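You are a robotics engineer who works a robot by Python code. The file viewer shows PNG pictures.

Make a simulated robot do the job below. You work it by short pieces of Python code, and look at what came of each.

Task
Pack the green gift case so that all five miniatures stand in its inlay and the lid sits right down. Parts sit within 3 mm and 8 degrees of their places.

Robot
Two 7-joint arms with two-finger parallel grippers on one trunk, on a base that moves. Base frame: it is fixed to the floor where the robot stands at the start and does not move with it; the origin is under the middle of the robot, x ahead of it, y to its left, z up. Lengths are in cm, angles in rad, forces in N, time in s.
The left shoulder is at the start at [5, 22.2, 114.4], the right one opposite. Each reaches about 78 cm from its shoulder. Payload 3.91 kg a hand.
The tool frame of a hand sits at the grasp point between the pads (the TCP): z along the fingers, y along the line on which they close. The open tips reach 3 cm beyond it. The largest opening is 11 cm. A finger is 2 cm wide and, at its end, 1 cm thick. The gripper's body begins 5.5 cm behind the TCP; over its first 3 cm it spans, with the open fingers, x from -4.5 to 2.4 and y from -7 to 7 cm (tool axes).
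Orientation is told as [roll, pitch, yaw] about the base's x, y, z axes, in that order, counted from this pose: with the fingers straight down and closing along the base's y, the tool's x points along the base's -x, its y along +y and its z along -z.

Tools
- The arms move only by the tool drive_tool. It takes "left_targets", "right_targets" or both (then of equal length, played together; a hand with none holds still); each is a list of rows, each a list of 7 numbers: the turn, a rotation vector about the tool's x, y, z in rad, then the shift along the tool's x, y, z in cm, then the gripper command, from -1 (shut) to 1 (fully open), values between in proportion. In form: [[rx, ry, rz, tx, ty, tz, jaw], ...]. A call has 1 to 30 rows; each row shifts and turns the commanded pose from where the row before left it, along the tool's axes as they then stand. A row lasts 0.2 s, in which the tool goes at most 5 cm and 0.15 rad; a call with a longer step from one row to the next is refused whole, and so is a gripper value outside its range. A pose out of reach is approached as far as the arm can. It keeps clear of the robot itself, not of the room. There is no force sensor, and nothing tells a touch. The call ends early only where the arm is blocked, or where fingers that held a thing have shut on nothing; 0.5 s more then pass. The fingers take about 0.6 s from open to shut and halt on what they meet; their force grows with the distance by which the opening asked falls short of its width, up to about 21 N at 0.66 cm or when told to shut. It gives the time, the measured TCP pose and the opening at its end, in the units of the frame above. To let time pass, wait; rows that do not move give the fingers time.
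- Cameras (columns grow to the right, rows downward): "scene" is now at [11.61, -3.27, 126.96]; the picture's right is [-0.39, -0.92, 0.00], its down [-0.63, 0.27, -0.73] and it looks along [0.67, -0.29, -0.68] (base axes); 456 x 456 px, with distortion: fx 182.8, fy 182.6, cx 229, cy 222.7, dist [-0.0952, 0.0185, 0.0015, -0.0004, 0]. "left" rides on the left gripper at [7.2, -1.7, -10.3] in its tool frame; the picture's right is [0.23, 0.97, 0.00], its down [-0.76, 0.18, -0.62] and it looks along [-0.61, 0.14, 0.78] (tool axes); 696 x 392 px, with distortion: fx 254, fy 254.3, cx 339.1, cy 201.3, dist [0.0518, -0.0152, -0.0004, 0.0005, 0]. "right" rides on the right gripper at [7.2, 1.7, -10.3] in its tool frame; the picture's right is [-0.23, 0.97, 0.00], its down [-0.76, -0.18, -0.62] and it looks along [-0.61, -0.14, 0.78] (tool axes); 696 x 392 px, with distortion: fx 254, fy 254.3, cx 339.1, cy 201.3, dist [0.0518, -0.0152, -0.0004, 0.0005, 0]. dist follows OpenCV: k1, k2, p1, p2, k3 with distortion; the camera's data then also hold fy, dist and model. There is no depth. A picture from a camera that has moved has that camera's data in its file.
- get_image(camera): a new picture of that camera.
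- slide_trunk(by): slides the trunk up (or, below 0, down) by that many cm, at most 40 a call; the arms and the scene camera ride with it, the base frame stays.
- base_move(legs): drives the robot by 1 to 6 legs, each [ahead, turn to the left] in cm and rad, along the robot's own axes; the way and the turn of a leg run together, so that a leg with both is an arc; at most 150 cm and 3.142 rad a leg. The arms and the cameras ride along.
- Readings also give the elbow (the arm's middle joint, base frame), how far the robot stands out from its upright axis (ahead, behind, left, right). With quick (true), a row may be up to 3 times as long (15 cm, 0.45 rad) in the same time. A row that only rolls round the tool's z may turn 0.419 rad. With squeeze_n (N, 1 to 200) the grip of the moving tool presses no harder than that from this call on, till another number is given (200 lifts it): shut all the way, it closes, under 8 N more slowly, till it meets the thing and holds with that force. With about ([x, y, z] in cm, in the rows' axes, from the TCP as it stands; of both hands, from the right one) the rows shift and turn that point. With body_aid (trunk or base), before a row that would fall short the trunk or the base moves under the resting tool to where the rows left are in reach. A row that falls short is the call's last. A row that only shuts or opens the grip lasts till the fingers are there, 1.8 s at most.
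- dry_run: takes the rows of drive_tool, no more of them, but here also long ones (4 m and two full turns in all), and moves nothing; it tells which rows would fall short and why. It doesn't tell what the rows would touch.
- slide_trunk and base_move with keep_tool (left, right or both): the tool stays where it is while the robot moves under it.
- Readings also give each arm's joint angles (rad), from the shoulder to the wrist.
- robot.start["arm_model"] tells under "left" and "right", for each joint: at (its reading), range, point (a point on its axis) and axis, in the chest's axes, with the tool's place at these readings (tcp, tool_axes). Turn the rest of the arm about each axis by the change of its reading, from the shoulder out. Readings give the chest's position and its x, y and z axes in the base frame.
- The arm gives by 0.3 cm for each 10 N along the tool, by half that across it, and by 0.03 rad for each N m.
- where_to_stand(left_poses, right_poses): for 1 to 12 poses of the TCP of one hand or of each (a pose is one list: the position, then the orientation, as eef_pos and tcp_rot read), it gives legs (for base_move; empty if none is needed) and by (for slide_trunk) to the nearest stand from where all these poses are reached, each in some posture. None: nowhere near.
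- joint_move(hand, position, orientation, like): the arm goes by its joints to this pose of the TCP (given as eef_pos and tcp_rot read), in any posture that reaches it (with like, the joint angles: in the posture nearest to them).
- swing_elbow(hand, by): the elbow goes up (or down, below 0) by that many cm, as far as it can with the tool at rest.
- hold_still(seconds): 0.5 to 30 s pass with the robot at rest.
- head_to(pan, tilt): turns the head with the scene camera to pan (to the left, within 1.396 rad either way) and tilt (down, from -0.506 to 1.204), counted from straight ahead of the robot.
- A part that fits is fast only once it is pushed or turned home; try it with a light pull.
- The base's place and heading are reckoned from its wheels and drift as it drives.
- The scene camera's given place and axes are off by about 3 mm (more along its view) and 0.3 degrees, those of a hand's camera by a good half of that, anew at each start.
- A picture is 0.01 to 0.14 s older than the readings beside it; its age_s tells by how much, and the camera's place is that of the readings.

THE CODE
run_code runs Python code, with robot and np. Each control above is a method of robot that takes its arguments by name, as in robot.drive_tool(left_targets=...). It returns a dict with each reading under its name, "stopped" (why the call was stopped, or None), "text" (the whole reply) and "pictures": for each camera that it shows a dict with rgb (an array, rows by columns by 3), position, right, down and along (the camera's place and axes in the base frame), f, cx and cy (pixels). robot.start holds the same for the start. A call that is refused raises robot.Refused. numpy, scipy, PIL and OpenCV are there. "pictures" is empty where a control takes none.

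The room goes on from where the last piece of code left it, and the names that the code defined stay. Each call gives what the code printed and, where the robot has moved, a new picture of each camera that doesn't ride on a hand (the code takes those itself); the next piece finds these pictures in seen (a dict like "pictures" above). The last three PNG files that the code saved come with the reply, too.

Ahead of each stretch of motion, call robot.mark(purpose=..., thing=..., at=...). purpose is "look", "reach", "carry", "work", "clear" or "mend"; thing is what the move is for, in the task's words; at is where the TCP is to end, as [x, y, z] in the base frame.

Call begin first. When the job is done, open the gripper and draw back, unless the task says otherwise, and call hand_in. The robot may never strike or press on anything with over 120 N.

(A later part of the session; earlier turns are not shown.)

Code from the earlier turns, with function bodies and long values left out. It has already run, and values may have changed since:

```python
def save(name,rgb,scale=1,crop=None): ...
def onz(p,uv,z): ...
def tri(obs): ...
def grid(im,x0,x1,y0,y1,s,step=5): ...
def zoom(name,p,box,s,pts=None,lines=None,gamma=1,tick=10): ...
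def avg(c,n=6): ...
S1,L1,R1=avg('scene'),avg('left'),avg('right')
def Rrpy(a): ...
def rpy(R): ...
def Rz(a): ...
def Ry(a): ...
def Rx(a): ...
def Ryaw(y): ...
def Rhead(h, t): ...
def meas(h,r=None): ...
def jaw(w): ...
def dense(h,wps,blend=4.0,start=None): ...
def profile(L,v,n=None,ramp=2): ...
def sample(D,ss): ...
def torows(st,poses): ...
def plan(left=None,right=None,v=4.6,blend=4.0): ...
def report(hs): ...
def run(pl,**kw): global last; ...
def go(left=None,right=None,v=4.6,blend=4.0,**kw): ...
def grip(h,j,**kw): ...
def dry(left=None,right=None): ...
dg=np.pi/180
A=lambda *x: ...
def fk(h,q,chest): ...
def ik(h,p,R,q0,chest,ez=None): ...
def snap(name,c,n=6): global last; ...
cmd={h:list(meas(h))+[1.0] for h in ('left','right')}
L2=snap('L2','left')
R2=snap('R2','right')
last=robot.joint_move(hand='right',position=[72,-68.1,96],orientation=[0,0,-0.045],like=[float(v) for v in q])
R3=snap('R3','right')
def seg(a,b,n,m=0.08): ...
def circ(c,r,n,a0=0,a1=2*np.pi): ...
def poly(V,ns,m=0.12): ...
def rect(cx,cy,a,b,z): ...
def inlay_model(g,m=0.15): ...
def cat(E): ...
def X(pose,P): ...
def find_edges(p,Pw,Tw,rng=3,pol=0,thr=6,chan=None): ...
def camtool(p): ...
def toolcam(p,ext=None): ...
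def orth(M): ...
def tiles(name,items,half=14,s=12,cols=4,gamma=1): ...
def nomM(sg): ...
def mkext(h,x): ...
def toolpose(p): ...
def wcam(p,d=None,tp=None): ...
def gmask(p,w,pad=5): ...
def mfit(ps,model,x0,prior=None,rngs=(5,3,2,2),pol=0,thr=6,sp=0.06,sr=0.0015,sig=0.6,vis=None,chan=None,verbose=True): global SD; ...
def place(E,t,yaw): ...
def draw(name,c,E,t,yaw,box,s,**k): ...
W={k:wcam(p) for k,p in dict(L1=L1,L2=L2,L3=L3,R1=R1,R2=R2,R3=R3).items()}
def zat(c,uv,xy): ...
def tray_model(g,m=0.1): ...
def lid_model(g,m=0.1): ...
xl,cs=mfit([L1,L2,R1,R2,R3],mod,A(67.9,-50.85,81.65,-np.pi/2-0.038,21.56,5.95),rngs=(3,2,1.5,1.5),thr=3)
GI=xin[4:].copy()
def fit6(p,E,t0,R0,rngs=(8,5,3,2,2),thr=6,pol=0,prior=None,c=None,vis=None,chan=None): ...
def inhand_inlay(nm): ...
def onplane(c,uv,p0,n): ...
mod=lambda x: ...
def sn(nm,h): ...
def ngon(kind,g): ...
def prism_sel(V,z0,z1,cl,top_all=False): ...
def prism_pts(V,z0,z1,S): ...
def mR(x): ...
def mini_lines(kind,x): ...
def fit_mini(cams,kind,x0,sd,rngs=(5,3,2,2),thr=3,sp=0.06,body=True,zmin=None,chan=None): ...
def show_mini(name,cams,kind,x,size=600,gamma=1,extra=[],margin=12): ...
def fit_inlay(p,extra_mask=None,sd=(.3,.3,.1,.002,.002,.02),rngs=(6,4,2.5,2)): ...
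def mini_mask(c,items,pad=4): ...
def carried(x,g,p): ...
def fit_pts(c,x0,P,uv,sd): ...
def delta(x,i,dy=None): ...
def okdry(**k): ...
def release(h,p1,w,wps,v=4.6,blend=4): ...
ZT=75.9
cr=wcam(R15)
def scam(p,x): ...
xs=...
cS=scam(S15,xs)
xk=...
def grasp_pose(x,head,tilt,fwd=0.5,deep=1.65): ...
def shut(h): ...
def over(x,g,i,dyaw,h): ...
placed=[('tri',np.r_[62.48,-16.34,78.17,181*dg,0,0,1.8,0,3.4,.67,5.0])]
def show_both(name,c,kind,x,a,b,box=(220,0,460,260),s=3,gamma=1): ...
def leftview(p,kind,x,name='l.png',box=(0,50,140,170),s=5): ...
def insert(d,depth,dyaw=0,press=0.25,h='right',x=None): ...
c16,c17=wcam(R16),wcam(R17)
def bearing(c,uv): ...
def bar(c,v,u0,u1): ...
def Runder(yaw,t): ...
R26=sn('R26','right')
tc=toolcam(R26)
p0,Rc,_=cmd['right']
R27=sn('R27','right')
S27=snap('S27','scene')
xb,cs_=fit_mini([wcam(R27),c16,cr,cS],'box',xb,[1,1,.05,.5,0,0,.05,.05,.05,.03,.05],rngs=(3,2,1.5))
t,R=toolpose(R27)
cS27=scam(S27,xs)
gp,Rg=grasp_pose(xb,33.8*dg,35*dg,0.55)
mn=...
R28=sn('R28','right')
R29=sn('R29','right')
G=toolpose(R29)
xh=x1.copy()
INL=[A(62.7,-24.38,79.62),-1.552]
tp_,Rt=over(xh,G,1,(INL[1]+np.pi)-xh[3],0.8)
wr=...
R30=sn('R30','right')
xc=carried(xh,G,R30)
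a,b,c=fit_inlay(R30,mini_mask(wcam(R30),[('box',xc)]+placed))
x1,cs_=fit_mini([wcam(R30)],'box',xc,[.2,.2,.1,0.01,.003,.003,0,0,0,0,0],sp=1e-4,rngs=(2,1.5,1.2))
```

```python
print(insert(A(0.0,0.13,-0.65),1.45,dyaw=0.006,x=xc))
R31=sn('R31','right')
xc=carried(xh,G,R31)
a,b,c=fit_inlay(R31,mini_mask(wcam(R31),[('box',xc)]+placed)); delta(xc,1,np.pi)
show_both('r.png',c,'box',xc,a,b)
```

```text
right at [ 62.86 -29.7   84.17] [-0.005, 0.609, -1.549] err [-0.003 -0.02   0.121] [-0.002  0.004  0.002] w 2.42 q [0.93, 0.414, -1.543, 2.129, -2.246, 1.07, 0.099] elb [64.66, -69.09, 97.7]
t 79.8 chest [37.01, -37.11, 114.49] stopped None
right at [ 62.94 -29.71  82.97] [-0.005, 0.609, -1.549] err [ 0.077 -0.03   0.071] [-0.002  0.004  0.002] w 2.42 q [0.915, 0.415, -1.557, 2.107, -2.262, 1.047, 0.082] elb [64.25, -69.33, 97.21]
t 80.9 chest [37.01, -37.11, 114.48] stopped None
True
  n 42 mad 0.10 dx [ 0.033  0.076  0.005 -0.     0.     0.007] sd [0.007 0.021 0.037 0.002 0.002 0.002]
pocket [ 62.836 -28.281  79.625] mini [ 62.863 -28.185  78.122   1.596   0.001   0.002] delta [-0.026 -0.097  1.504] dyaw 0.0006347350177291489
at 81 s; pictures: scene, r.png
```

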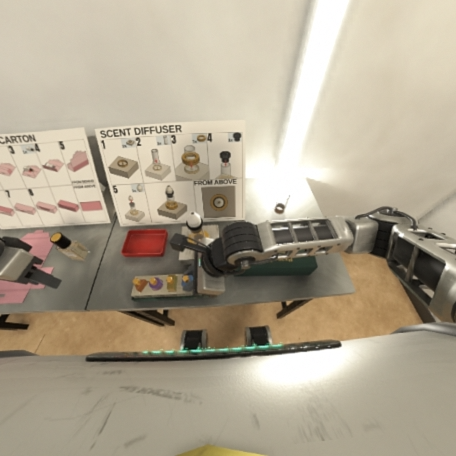

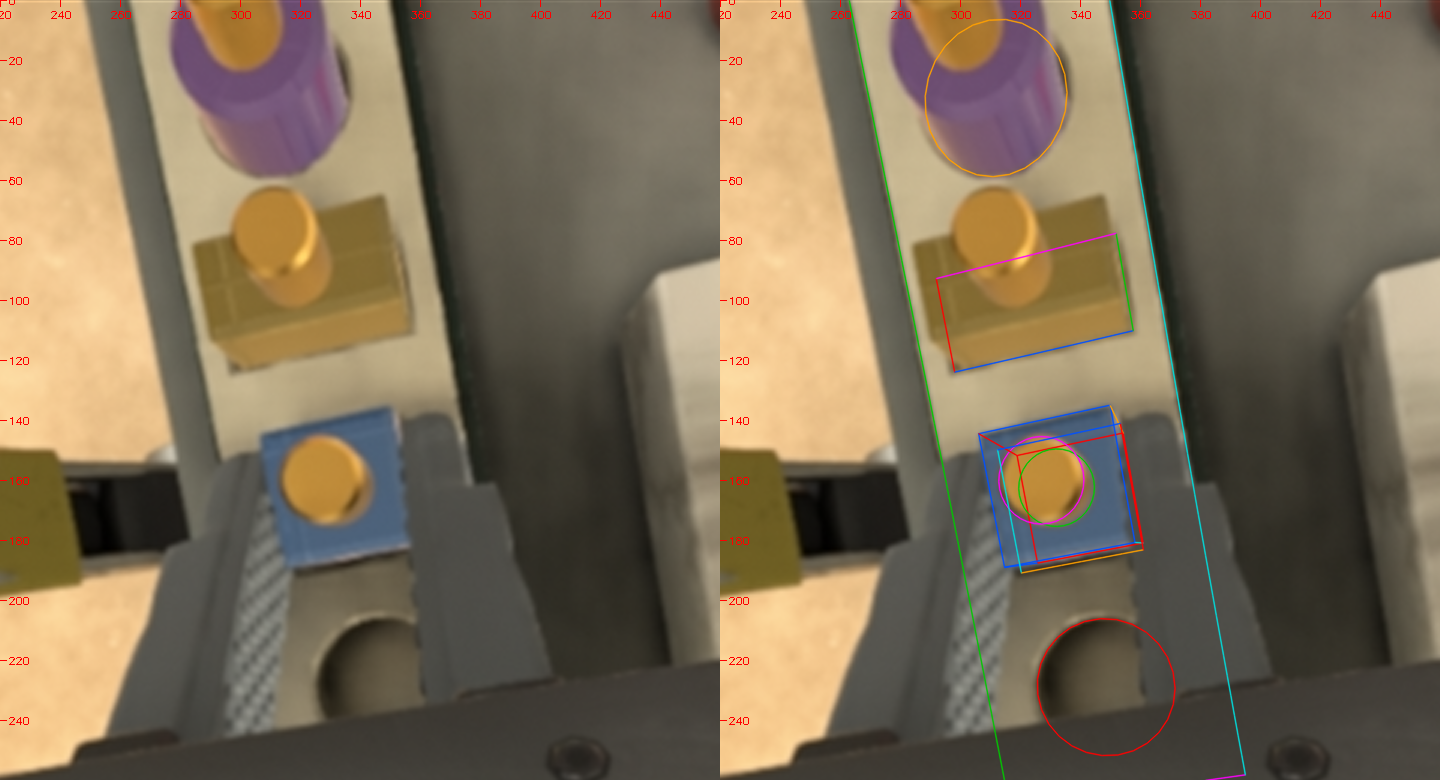

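```python
placed.append(('box',xc.copy())); INL=[A(62.7,-24.3,79.62),-1.548]
xk[2]=ZT; xk[6:]=(1.38,0,2.75,.68,4.4)
gp,Rg=grasp_pose(xk,60*dg,20*dg,0.7); print(gp)
p0,Rc,_=cmd['right']
wr=[[p0+A(0,-2.5,6),Rc,jaw(4)],[A(66,-43,90.5),Rhead(80*dg,28*dg),jaw(4.6)],[gp+A(-1.5,-0.7,9),Rg,jaw(4.6)],[gp+A(-0.4,-0.7,5),Rg,jaw(4.6)]]
assert okdry(right=wr+[[gp,Rg,0]])
robot.mark(purpose="clear",thing="the blue miniature",at=list(wr[0][0]))
run({'right':[[p0+A(0,0,0.1),Rc,-1],[p0+A(0,0,0.1),Rc,jaw(3.8)]]})
robot.mark(purpose="reach",thing="the pink miniature",at=list(gp))
go(right=wr,blend=5)
R32=sn('R32','right')
xk,cs_=fit_mini([wcam(R32),W['R3'],W['R1'],W['L1'],c16],'round',xk,[1,1,.05,0,0,0,.05,0,.2,.02,.2],rngs=(4,3,2,1.5))
show_mini('k.png',cs_[:1],'round',xk,500)
zoom('r.png',R32,(0,0,696,392),2,tick=20)
```

```text
[ 78.96  -50.066  80.114]
every row is in reach
right at [ 62.97 -29.72  83.02] [-0.005, 0.609, -1.549] err [ 0.107 -0.04   0.021] [-0.002  0.004  0.002] w 3.78 q [0.915, 0.415, -1.555, 2.107, -2.26, 1.047, 0.084] elb [64.25, -69.33, 97.21]
t 81.6 chest [37.01, -37.11, 114.48] stopped None
right at [ 78.68 -50.81  84.94] [-0.003, 0.351, -2.095] err [ 0.12  -0.044 -0.174] [0.003 0.001 0.   ] w 4.68 q [1.07, 0.885, -1.363, 1.983, -1.941, 1.175, 0.035] elb [60.13, -80.89, 104.68]
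t 84.1 chest [36.92, -37.14, 114.25] stopped None
   [(77, 0.26), (67, 0.17), (57, 0.16), (69, 0.13), (35, 0.23)] 
   x [ 79.375 -49.358  75.925  -0.     -0.     -0.      1.403  -0.      2.568
   0.658   4.325] 
   sd [0.03  0.031 0.037 0.    0.    0.    0.007 0.    0.043 0.01  0.033] cam [ 0.013 -0.067 -0.018  0.002  0.014  0.008 -0.007 -0.002  0.008 -0.008
  0.069 -0.012 -0.    -0.015 -0.022]
at 84 s; pictures: scene, k.png, r.png
```

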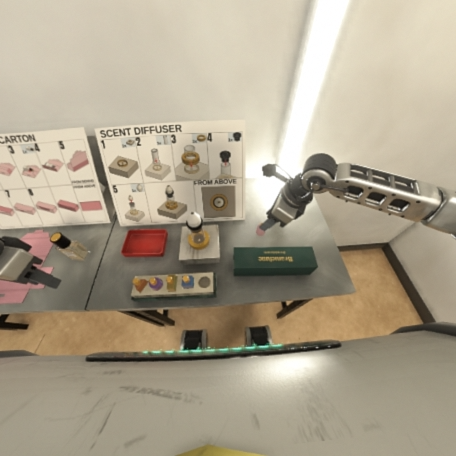

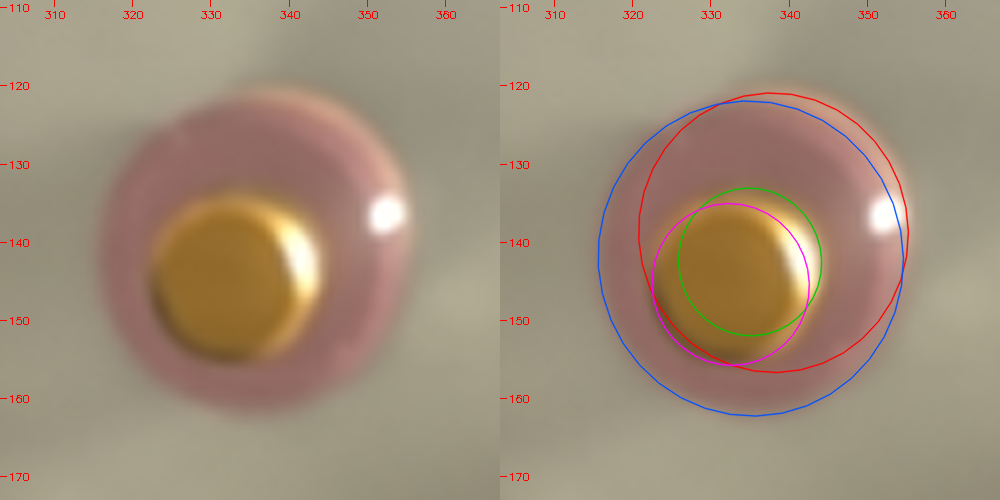

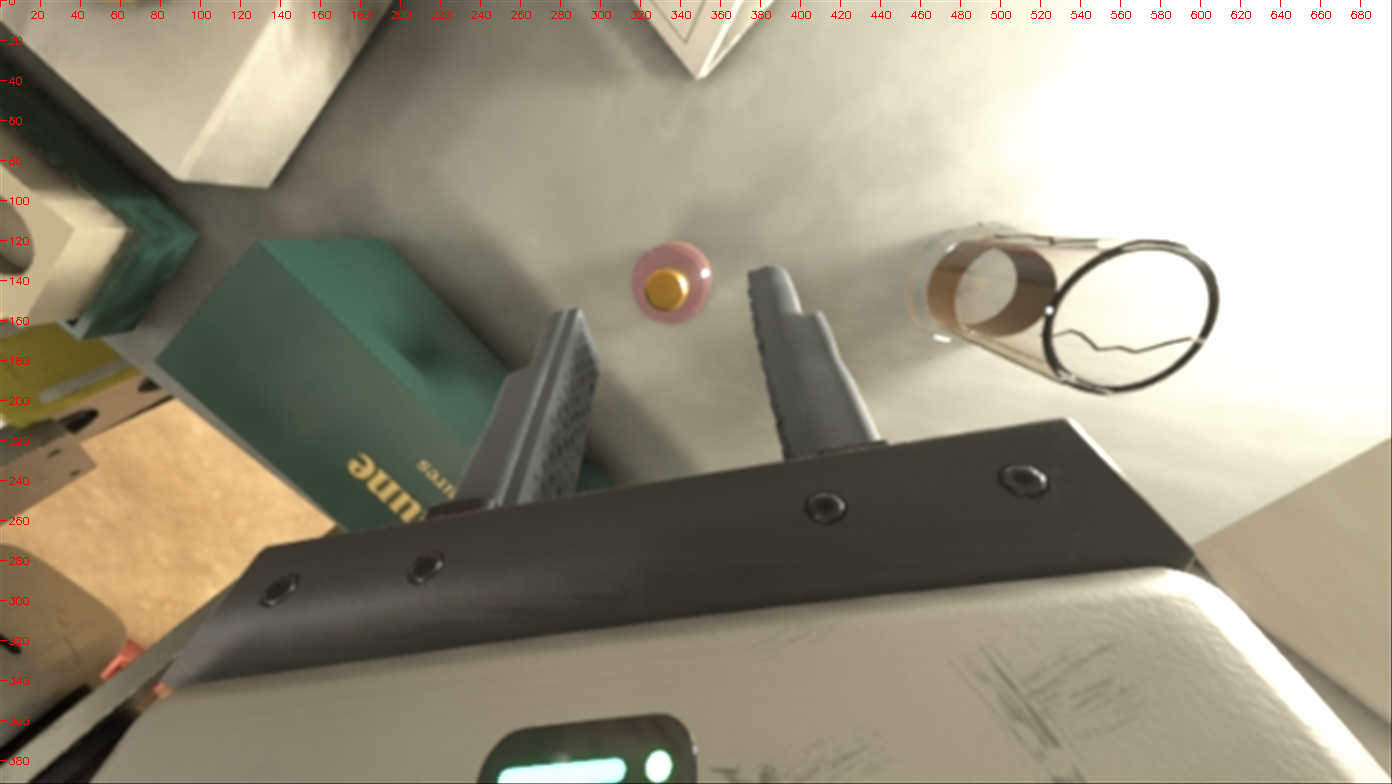

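```python
print('glass',onz(wcam(R32),(565,158),84.3))
xk[6:]=(1.385,0,2.7,.68,4.33)
gp,Rg=grasp_pose(xk,60*dg,20*dg,0.7); gp=gp+A(-0.08,0.05,0.08)
go(right=[[gp,Rg,jaw(4.6)]],v=2.5)
assert np.linalg.norm(meas('right')[0]-gp)<0.4
shut('right')
assert 2.5<last['right_gripper_width']<2.85
R33=sn('R33','right')
x1,cs_=fit_mini([wcam(R33)],'round',xk,[.3,.3,.03,0,.003,.003,.02,0,.1,.03,.1],sp=1e-4)
show_mini('k.png',cs_[:1],'round',x1,500,margin=12)
G=toolpose(R33); xh=x1.copy()
tp_,Rt=over(xh,G,2,31.3*dg,0.8); print(tp_)
robot.mark(purpose="carry",thing="the pink miniature",at=list(tp_-A(0,0,1.6)))
wr=[[gp+A(-0.5,0,9),Rg,-1],[A(64,-42,89),Rt,-1],[tp_+A(0,-0.3,2.3),Rt,-1],[tp_,Rt,-1]]
assert okdry(right=wr)
go(right=wr,blend=5)
R34=sn('R34','right')
xc=carried(xh,G,R34); print(xc)
a,b,c=fit_inlay(R34,mini_mask(wcam(R34),[('round',xc)]+placed))
delta(xc,2)
x1,cs_=fit_mini([wcam(R34)],'round',xc,[.2,.2,.1,0,.003,.003,0,0,0,0,0],sp=1e-4,rngs=(2,1.5,1.2)); delta(x1,2)
show_both('r.png',c,'round',xc,a,b)
```

```text
glass [ 87.552 -56.782  84.3  ]
right at [ 78.88 -49.99  80.12] [-0.003, 0.351, -2.095] err [-0.03  -0.016 -0.05 ] [0.003 0.001 0.   ] w 4.68 q [0.986, 0.824, -1.407, 1.888, -2.035, 1.087, 0.023] elb [60.38, -80.04, 102.79]
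t 85.6 chest [36.92, -37.14, 114.25] stopped None
right at [ 78.88 -49.99  80.16] [-0.003, 0.351, -2.095] err [-0.03  -0.016 -0.01 ] [0.003 0.001 0.   ] w 2.67 q [0.988, 0.824, -1.405, 1.888, -2.035, 1.087, 0.024] elb [60.38, -80.04, 102.79]
t 86.7 chest [36.92, -37.14, 114.25] stopped None
   [(35, 0.23)] 
   x [ 79.29  -49.271  75.931  -0.      0.     -0.001   1.407  -0.      2.746
   0.656   4.387] 
   sd [0.019 0.013 0.03  0.    0.003 0.003 0.012 0.    0.076 0.01  0.07 ] cam [ 0. -0. -0.]
[ 62.967 -33.005  84.657]
every row is in reach
right at [ 62.99 -33.01  84.89] [0.0, 0.35, -1.549] err [ 0.023 -0.005  0.233] [ 0.001  0.    -0.001] w 2.67 q [1.052, 0.367, -1.56, 2.157, -2.135, 1.344, 0.178] elb [67.03, -67.91, 100.32]
t 89.4 chest [36.92, -37.14, 114.23] stopped None
[ 62.847 -32.21   80.592   0.546  -0.001  -0.003   1.407  -0.      2.746
   0.656   4.387]
  n 38 mad 0.09 dx [-0.057 -0.001  0.117 -0.     0.     0.004] sd [0.013 0.3   0.039 0.002 0.002 0.003]
pocket [ 62.853 -32.257  79.738] mini [ 62.847 -32.21   80.592   0.546  -0.001  -0.003] delta [ 0.006 -0.047 -0.854] dyaw None
   [(38, 0.36)] 
   x [ 62.889 -32.191  80.594   0.546  -0.002  -0.002   1.407  -0.      2.746
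   0.656   4.387] 
   sd [0.021 0.017 0.066 0.    0.003 0.003 0.    0.    0.    0.    0.   ] cam [-0. -0. -0.]
pocket [ 62.853 -32.257  79.738] mini [ 62.889 -32.191  80.594   0.546  -0.002  -0.002] delta [-0.036 -0.066 -0.856] dyaw None
at 89 s; pictures: scene, k.png, r.png
```

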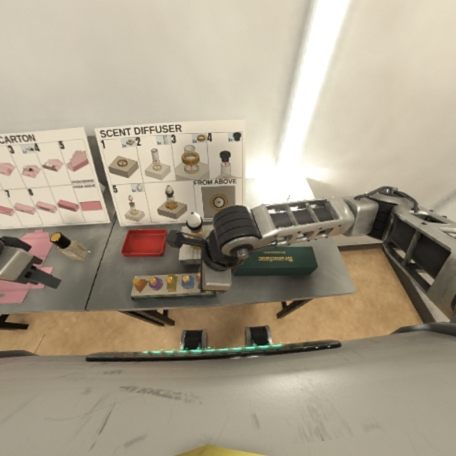

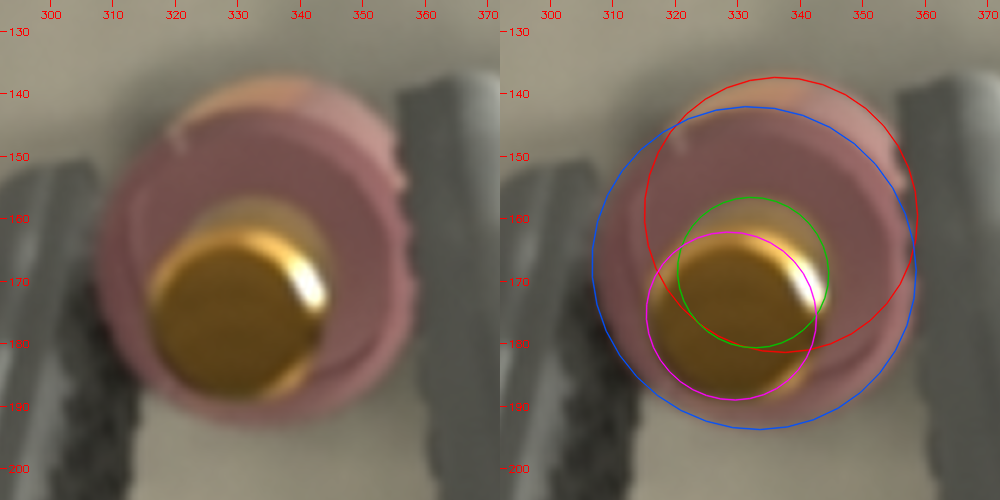

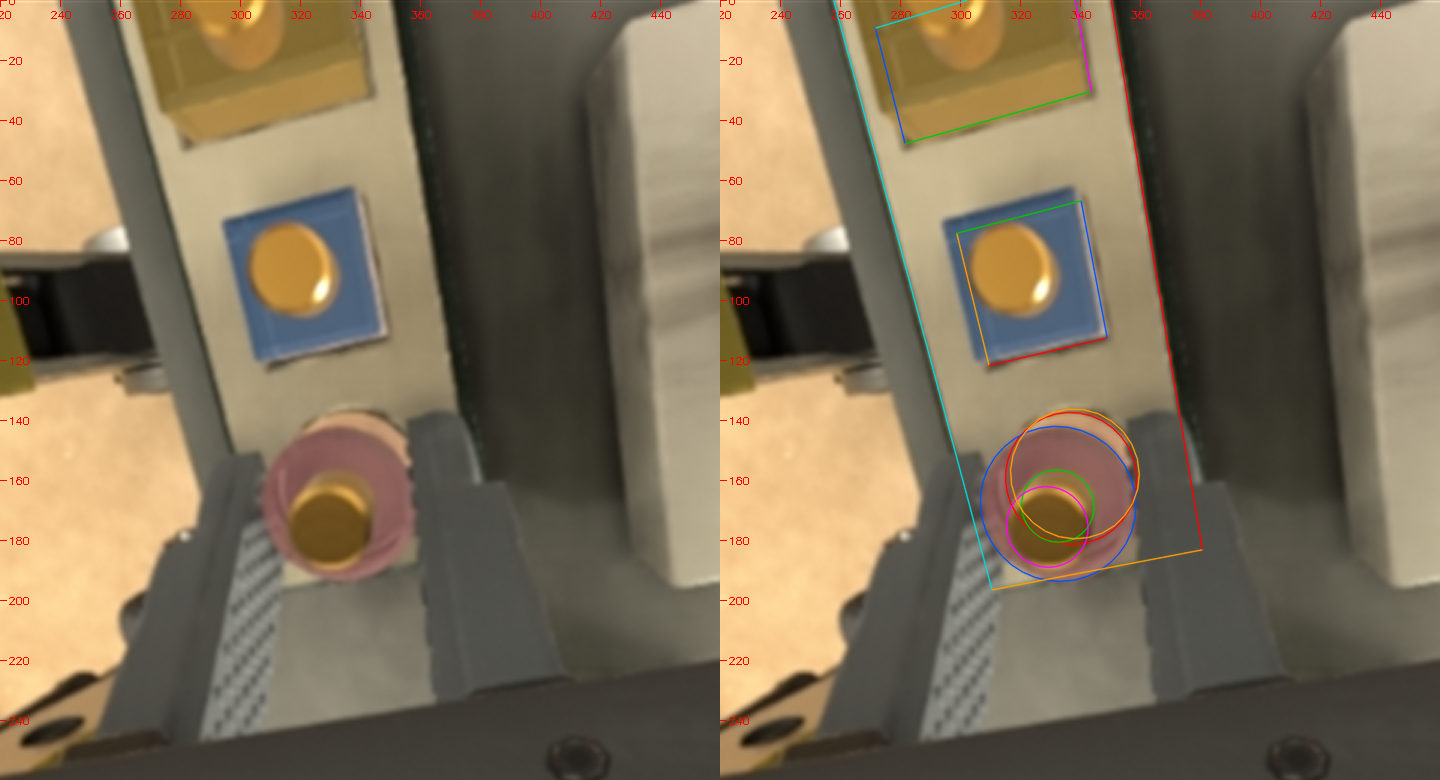

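```python
def above(pl):
    o=[]
    for k,x in pl:
        y=x.copy(); dz=INL[0][2]+0.9-y[2]; y[2]+=dz; y[8]-=dz; y[10]-=dz; o.append((k,y))
    return o
m=mini_mask(wcam(R34),[('round',xc)],2)&mini_mask(wcam(R34),above(placed),1)
a,b,c=fit_inlay(R34,m,rngs=(2.5,2,2)); d,_=delta(xc,2)
assert np.abs(d[:2]).max()<0.2
print(insert(A(d[0]-0.015,d[1],d[2]),0.8))
R35=sn('R35','right')
xc=carried(xh,G,R35)
a,b,c=fit_inlay(R35,mini_mask(wcam(R35),[('round',xc)],2)&mini_mask(wcam(R35),above(placed),1),rngs=(3,2,2)); delta(xc,2)
show_both('r.png',c,'round',xc,a,b)
```

```text
n 53 mad 0.17 dx [-0.057 -0.115  0.091 -0.     0.     0.003] sd [0.011 0.013 0.039 0.002 0.002 0.003]
pocket [ 62.851 -32.371  79.713] mini [ 62.847 -32.21   80.592   0.546  -0.001  -0.003] delta [ 0.004 -0.16  -0.879] dyaw None
right at [ 62.96 -33.27  83.25] [0.0, 0.35, -1.549] err [ 0.005 -0.105  0.022] [ 0.001  0.    -0.001] w 2.67 q [1.028, 0.379, -1.585, 2.138, -2.168, 1.314, 0.159] elb [66.42, -68.29, 99.68]
t 90.7 chest [36.92, -37.13, 114.23] stopped None
right at [ 63.05 -33.1   82.93] [0.002, 0.35, -1.549] err [0.095 0.065 0.202] [ 0.001 -0.002 -0.002] w 2.67 q [1.021, 0.38, -1.59, 2.133, -2.176, 1.307, 0.155] elb [66.32, -68.37, 99.5]
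t 91.2 chest [36.9, -37.15, 114.24] stopped None
True
  n 57 mad 0.16 dx [ 0.06   0.019 -0.026 -0.     0.     0.003] sd [0.012 0.013 0.032 0.002 0.002 0.003]
pocket [ 62.963 -32.237  79.597] mini [ 62.959 -32.369  78.65    0.544  -0.     -0.004] delta [0.004 0.131 0.947] dyaw None
at 91 s; pictures: scene, r.png
```

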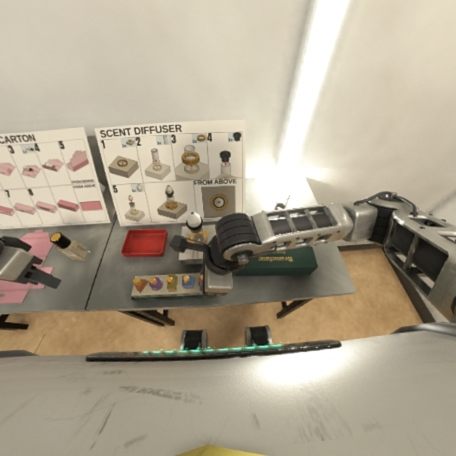

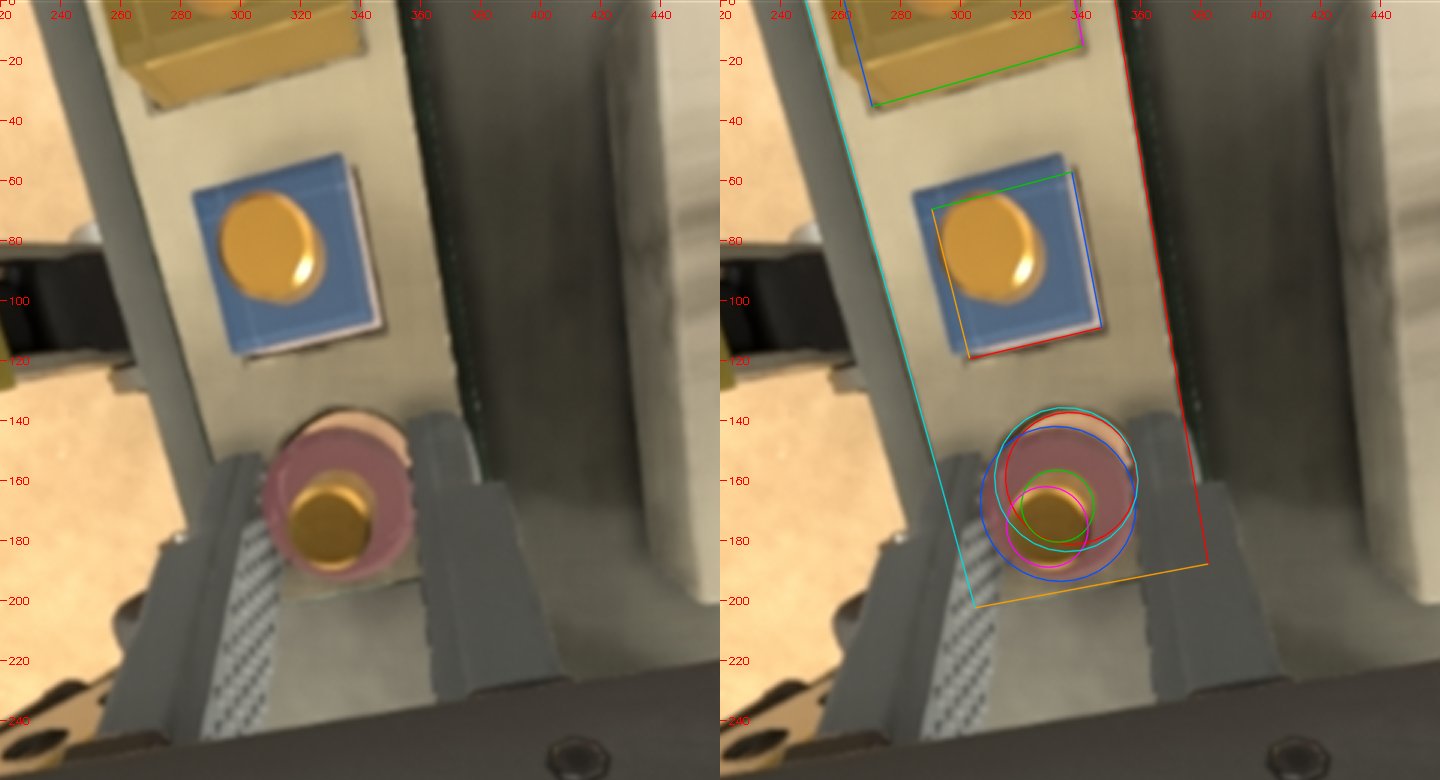

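```python
placed.append(('round',xc.copy())); INL=[A(62.72,-24.35,79.62),-1.545]
p0,Rc,_=cmd['right']
gp=A(67.9,-50.86,82.0); Rg=Ryaw(-1.612)
robot.mark(purpose="clear",thing="the pink miniature",at=list(p0+A(0,-1.5,7)))
release('right',p0+A(0,0,0.18),4.0,[[p0+A(0,-1.5,7),Rc,jaw(5.5)]])
R36=sn('R36','right'); L36=sn('L36','left')
robot.mark(purpose="reach",thing="the lid",at=list(gp))
wr=[[gp+A(0,0,8.5),Rg,jaw(8)]]
assert okdry(right=wr+[[gp,Rg,0],[gp+A(0,0,9),Rg,0],[A(62.7,-36,91),Rg,0],[A(62.7,-24.3,91),Ryaw(-1.545),0],[A(62.7,-24.3,83),Ryaw(-1.545),0]])
go(right=wr)
R37=sn('R37','right'); S37=snap('S37','scene'); L37=sn('L37','left')
save('r0.png',R36['rgb'],2)
mod=lambda x:place(lid_model(x[4:]),x[:3],x[3])
xl2,cs_=mfit([R37,R32,L1,L2,R1,R2,R3],mod,xl,rngs=(4,2,1.5,1.5),thr=3); print(xl2,SD); c37=cs_[0]
draw('r.png',cs_[0],lid_model(xl2[4:],0),xl2[:3],xl2[3],(100,0,600,280),2.6)
zoom('s.png',S37,(115,235,325,315),6.5)
```

```text
right at [ 62.93 -34.88  89.8 ] [0.002, 0.35, -1.549] err [-0.025 -0.215  0.072] [ 0.001 -0.002 -0.002] w 5.54 q [1.133, 0.417, -1.461, 2.264, -2.002, 1.422, 0.204] elb [67.53, -69.45, 102.53]
t 93.2 chest [36.92, -37.14, 114.23] stopped None
every row is in reach
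right at [ 67.97 -50.86  90.4 ] [-0.002, 0.003, -1.612] err [ 0.07  0.   -0.1 ] [0.003 0.002 0.   ] w 7.83 q [1.278, 0.81, -1.456, 2.297, -1.785, 1.628, -0.052] elb [63.17, -79.38, 108.09]
t 94.9 chest [36.92, -37.14, 114.24] stopped None
   R37 96 mad 0.10 [-0.007  0.033  0.008  0.     0.    -0.002]
   R32 40 mad 0.09 [-0.056 -0.061 -0.01  -0.     0.     0.   ]
   2 126 mad 0.15 [ 0.049  0.047  0.013  0.    -0.001  0.002]
   L2 65 mad 0.13 [-0.045  0.018 -0.003  0.     0.001  0.001]
   4 121 mad 0.10 [ 0.01  -0.024 -0.025  0.     0.    -0.002]
   R2 58 mad 0.09 [ 0.043  0.037  0.025  0.001 -0.001  0.   ]
   R3 44 mad 0.10 [ 0.006 -0.051 -0.008 -0.001 -0.     0.001]
[ 67.936 -50.836  81.728  -1.611  21.577   5.949] [0.027 0.028 0.052 0.001 0.038 0.013]
at 95 s; pictures: scene, r0.png, r.png, s.png
```

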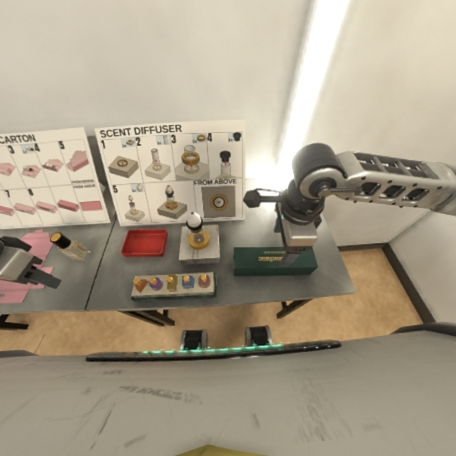

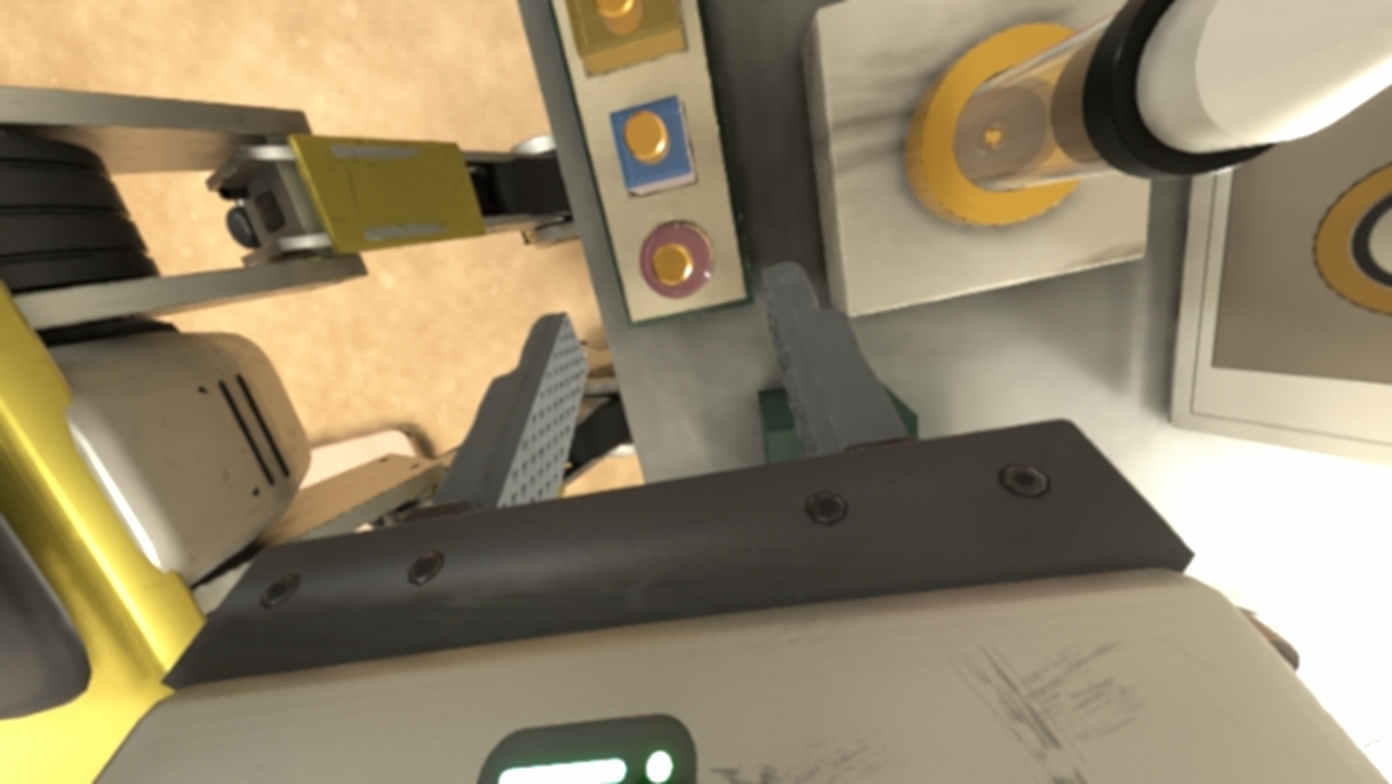

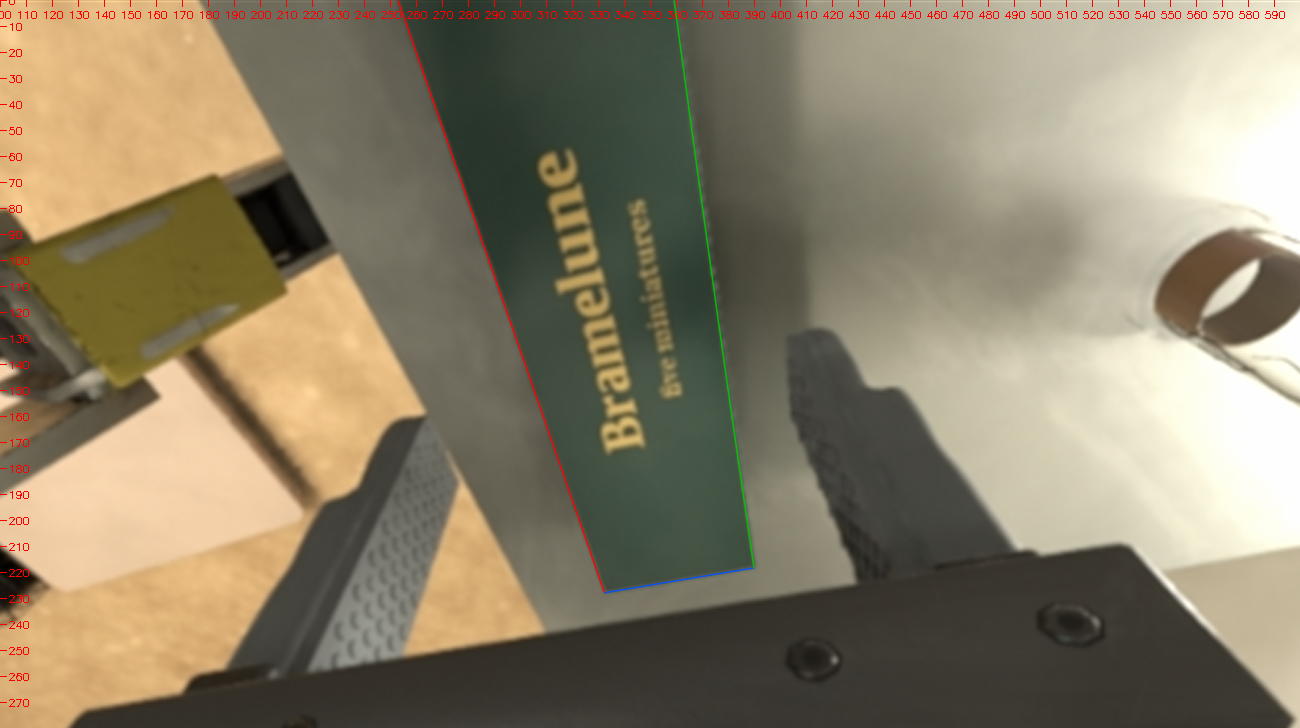

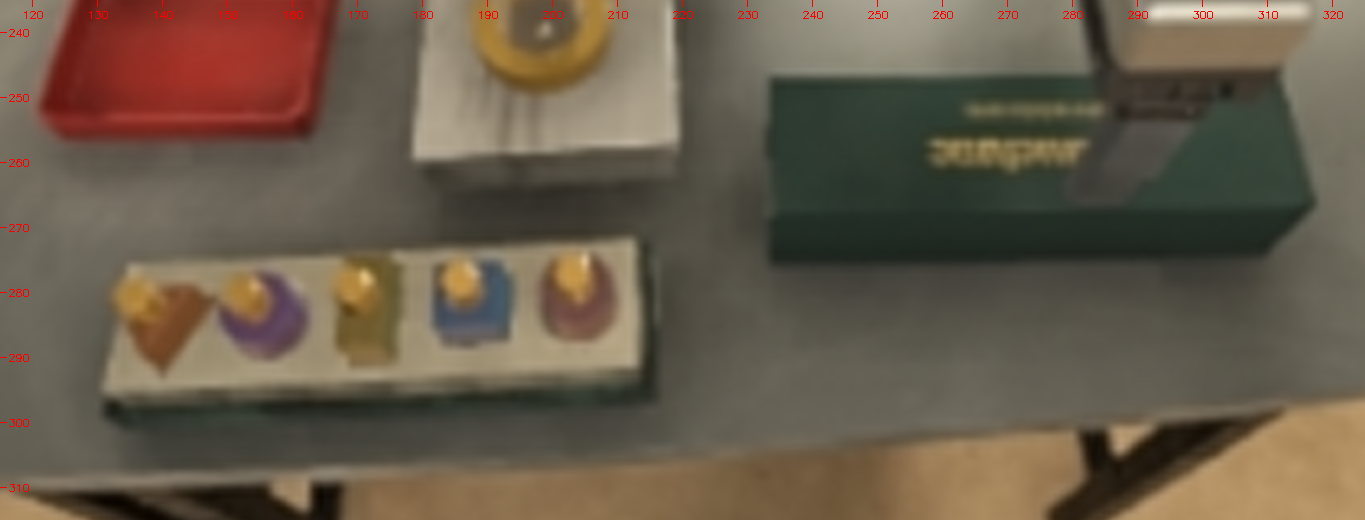

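```python
for i,(k,x) in enumerate(placed):
    pk=INL[0]+Rz(INL[1])@A((i-2)*GI[2],0,0); x[:2]=pk[:2]; x[4:6]=0
for p in (R36,L36,L37): p['mask']=gmask(p,5.5)&mini_mask(wcam(p),above(placed),3)
mod=lambda x:place(inlay_model(GI)[:4],x[:3],x[3])
xi,csi=mfit([R36,L36,L37],mod,np.r_[INL[0],INL[1]],rngs=(4,2.5,2,1.5),thr=3); print(xi,SD)
cS37=scam(S37,xs); cS37['mask']=np.ones((456,456),bool)
P,T_=place(inlay_model(GI)[:4],xi[:3],xi[3])
a2,b2=fit6(S37,inlay_model(GI)[:4],xi[:3],Rz(xi[3]),rngs=(2,1.5,1.2),c=cS37,prior=(.3,.3,.05,1e-4,1e-4,.01),thr=3); cS37['position']=cS37['position']-(a2-xi[:3])
fin=[]
for i,(k,x) in enumerate(placed):
    cams=[cS37]+([csi[2]] if i<2 else [csi[0]])+([wcam(R31)] if i in (1,2) else [])+([wcam(R26)] if i<2 else [])+([wcam(R35)] if i==3 else [])
    y,_=fit_mini(cams,k,x,[.15,.15,.5,.05,.01,.01,0,0,0,0,0],rngs=(3,2,1.5),zmin=80.2); fin.append(y)
    print(k,'top above inlay',y[2]+y[10]-xi[2],'offset',Rz(-xi[3])@(y[:3]-xi[:3])-A((i-2)*GI[2],0,0))
draw('l.png',csi[2],inlay_model(GI,0)[:4],xi[:3],xi[3],(0,50,200,170),6.5)
draw('r.png',csi[0],inlay_model(GI,0)[:4],xi[:3],xi[3],(250,0,410,180),6)
```

```text
R36 66 mad 0.10 [ 0.018 -0.003 -0.07  -0.    -0.    -0.   ]
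   L36 47 mad 0.10 [-0.011  0.     0.033 -0.    -0.    -0.   ]
   L37 47 mad 0.10 [-0.007  0.003  0.037 -0.    -0.    -0.   ]
[ 62.687 -24.451  79.681  -1.547] [0.04  0.045 0.057 0.002]
  n 120 mad 0.10 dx [ 0.005  0.035  0.02   0.    -0.    -0.002] sd [0.023 0.052 0.048 0.    0.    0.003]
numpy/_core/fromnumeric.py:3860: RuntimeWarning: Mean of empty slice.
  return _methods._mean(a, axis=axis, dtype=dtype,
numpy/_core/_methods.py:144: RuntimeWarning: invalid value encountered in scalar divide
  ret = ret.dtype.type(ret / rcount)
   [(29, 0.22), (0, nan), (44, 0.29)] 
   x [ 62.55  -16.374  78.208   3.164   0.002   0.003   1.8    -0.      3.4
   0.67    5.   ] 
   sd [0.069 0.068 0.075 0.007 0.007 0.009 0.    0.    0.    0.    0.   ] cam [-0.002 -0.022 -0.011  0.    -0.     0.    -0.003  0.019  0.01 ]
tri top above inlay 3.526398763845421 offset [-0.119  0.057 -1.474]
   [(31, 0.11), (0, nan), (14, 0.14), (25, 0.25)] 
   x [ 62.59  -20.48   77.176   1.25   -0.006   0.001   1.385   0.      4.415
   0.688   5.996] 
   sd [0.056 0.056 0.06  0.049 0.007 0.008 0.    0.    0.    0.    0.   ] cam [ 0.032  0.001  0.013  0.     0.    -0.    -0.016 -0.025 -0.008 -0.012
  0.041 -0.004]
round top above inlay 3.490383096426939 offset [ 0.007 -0.001 -2.506]
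   [(37, 0.31), (0, nan), (43, 0.18)] 
   x [ 62.795 -24.341  78.01    0.032  -0.008  -0.004   3.6     1.78    3.4
   0.68    5.   ] 
   sd [0.049 0.057 0.085 0.013 0.008 0.006 0.    0.    0.    0.    0.   ] cam [-0.042  0.08   0.013 -0.    -0.    -0.     0.03  -0.082 -0.012]
box top above inlay 3.328403632422578 offset [-0.107  0.111 -1.672]
   [(30, 0.23), (0, nan), (51, 0.14)] 
   x [ 62.841 -28.298  77.864   1.592   0.003   0.008   2.479   2.452   3.406
   0.696   4.993] 
   sd [0.051 0.049 0.079 0.008 0.005 0.006 0.    0.    0.    0.    0.   ] cam [-0.002  0.08   0.02   0.    -0.     0.    -0.001 -0.085 -0.016]
box top above inlay 3.176139377704601 offset [-0.129  0.062 -1.817]
   [(41, 0.31), (0, nan)] 
   x [ 63.161 -32.414  79.315   0.542   0.008   0.007   1.407  -0.      2.746
   0.656   4.387] 
   sd [0.116 0.075 0.326 0.05  0.009 0.01  0.    0.    0.    0.    0.   ] cam [-0.038  0.017 -0.01   0.     0.     0.   ]
round top above inlay 4.020341365926043 offset [ 0.014  0.282 -0.367]
at 95 s; pictures: l.png, r.png
```

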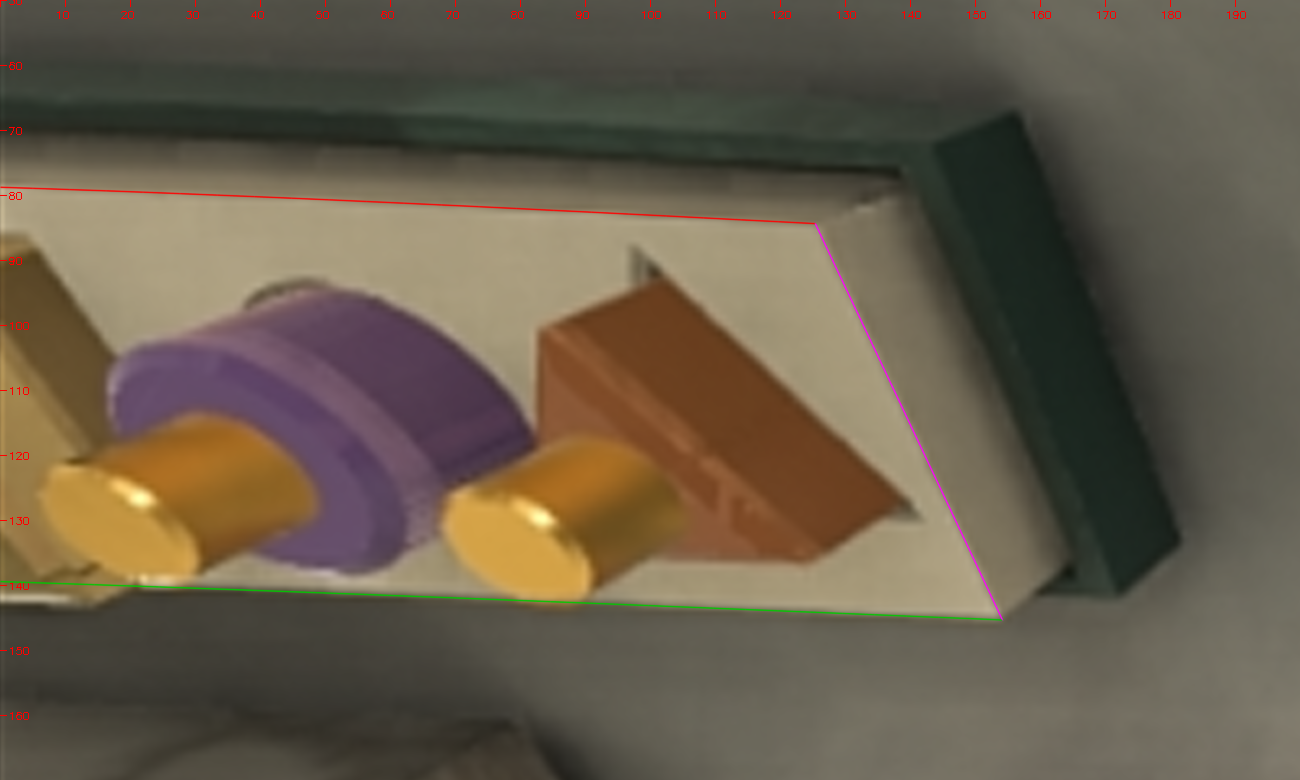

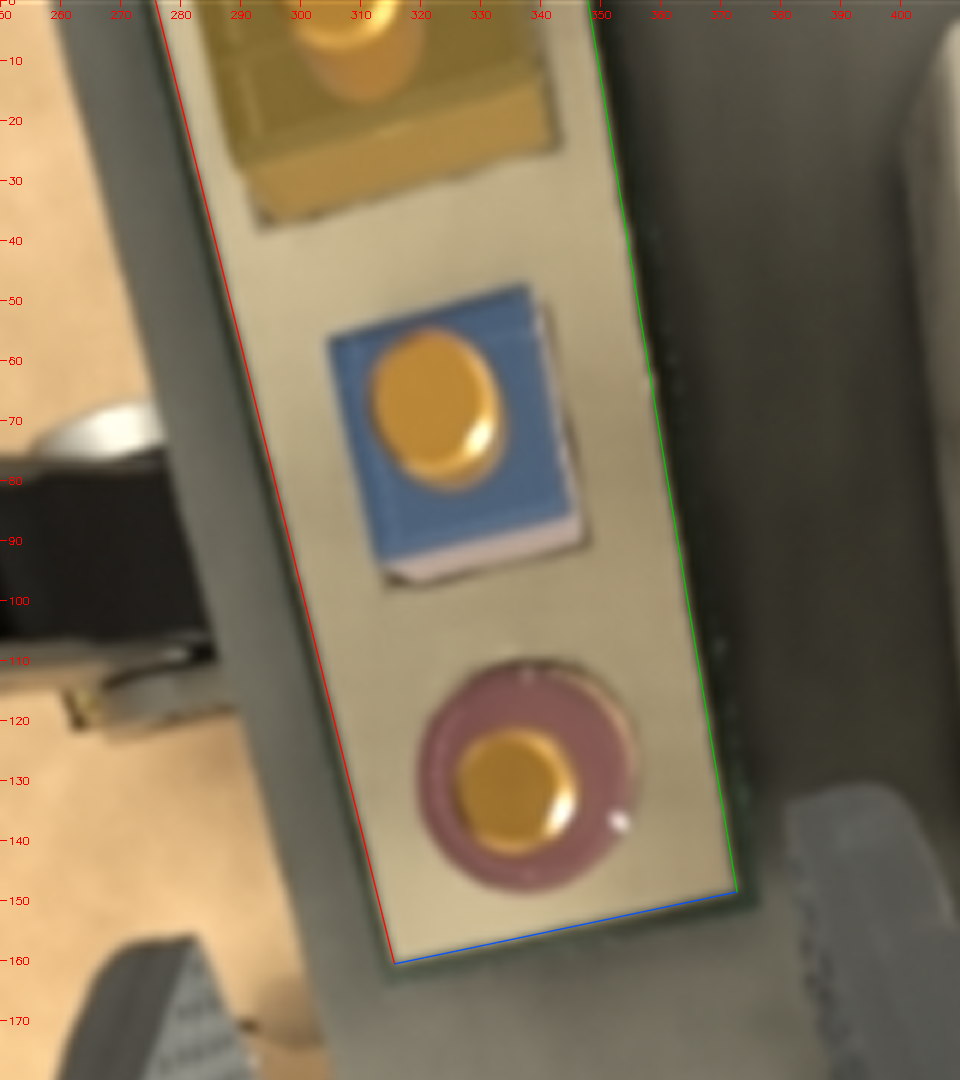

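```python
cR36=dict(csi[0]); cR36['mask']=gmask(R36,5.5); cL37=dict(csi[2]); cL37['mask']=gmask(L37,4.2)
tops=[]
for i,(k,x) in enumerate(placed):
    y,_=fit_mini([cS37,cL37 if i<2 else cR36],k,x,[.08,.08,.5,.05,.005,.005,0,0,0,0,0],rngs=(3,2,1.5),zmin=80.2,sp=0.03)
    tops.append(y[2]+y[10]-xi[2]); print(k,'top above inlay',tops[-1],'offset',Rz(-xi[3])@(y[:3]-xi[:3])-A((i-2)*GI[2],0,0))
for z in (77.85,77.95): print('rim corners',[Rz(-xi[3])@(onz(cL37,u,z)-xi[:3]) for u in ((143.3,71.8),(171.8,141.8))])
assert max(tops)<3.85
gp=A(67.92,-50.85,82.0)
go(right=[[gp,Rg,jaw(8)]],v=3)
R38=sn('R38','right')
shut('right')
R39=sn('R39','right')
draw('r.png',wcam(R39),lid_model(xl2[4:],0),xl2[:3],xl2[3],(100,0,600,280),2.6)
```

```text
[(28, 0.25), (39, 0.3)] 
   x [ 62.508 -16.38   78.234   3.159  -0.      0.002   1.8    -0.      3.4
   0.67    5.   ] 
   sd [0.031 0.039 0.044 0.02  0.005 0.005 0.    0.    0.    0.    0.   ] cam [-0.01  -0.001 -0.003  0.011 -0.001  0.003]
tri top above inlay 3.5531714883998546 offset [-0.115  0.015 -1.447]
   [(31, 0.14), (35, 0.23)] 
   x [ 62.567 -20.436  77.248   1.237   0.002  -0.001   1.385   0.      4.415
   0.688   5.996] 
   sd [0.033 0.04  0.041 0.05  0.005 0.004 0.    0.    0.    0.    0.   ] cam [ 0.008  0.005  0.005 -0.001  0.004 -0.005]
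round top above inlay 3.5623670572711603 offset [-0.037 -0.023 -2.434]
   [(37, 0.27), (14, 0.09)] 
   x [ 62.751 -24.453  78.161   0.023   0.001   0.      3.6     1.78    3.4
   0.68    5.   ] 
   sd [0.03  0.044 0.104 0.025 0.005 0.005 0.    0.    0.    0.    0.   ] cam [-0.01   0.013  0.001  0.006  0.001 -0.001]
box top above inlay 3.4798267271712433 offset [ 0.004  0.064 -1.52 ]
   [(30, 0.22), (49, 0.17)] 
   x [ 62.818 -28.38   77.929   1.601  -0.      0.004   2.479   2.452   3.406
   0.696   4.993] 
   sd [0.031 0.033 0.106 0.012 0.004 0.004 0.    0.    0.    0.    0.   ] cam [-0.003  0.023  0.005  0.004 -0.015 -0.004]
box top above inlay 3.241418334132476 offset [-0.048  0.036 -1.752]
   [(39, 0.46), (69, 0.15)] 
   x [ 63.066 -32.427  79.491   0.55    0.004   0.001   1.407  -0.      2.746
   0.656   4.387] 
   sd [0.029 0.027 0.086 0.048 0.004 0.004 0.    0.    0.    0.    0.   ] cam [-0.022  0.012 -0.006  0.003  0.005  0.003]
round top above inlay 4.19686652614422 offset [ 0.025  0.187 -0.19 ]
rim corners [array([-10.69 ,  -3.022,  -1.831]), array([-10.612,   3.03 ,  -1.831])]
rim corners [array([-10.759,  -3.046,  -1.731]), array([-10.68 ,   2.98 ,  -1.731])]
Traceback (most recent call last):
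  File "code67", line 8, in <module>
    assert max(tops)<3.85
           ^^^^^^^^^^^^^^
AssertionError
at 95 s; pictures: none, as the robot has not moved
```

```python
x=placed[4][1].copy(); x[:3]=xi[:3]+Rz(xi[3])@A(2*GI[2],0,-0.85)
ring=circ((2*GI[2],0,0),GI[4],40)[0]@Rz(xi[3]).T+xi[:3]
show_mini('a.png',[cR36,cS37],'round',x,500,extra=[ring],margin=6)
show_mini('b.png',[cR36,cS37],'round',y,500,extra=[ring],margin=6)
zoom('s.png',cS37,(160,260,225,305),20)
```

```text
at 95 s; pictures: a.png, b.png, s.png
```

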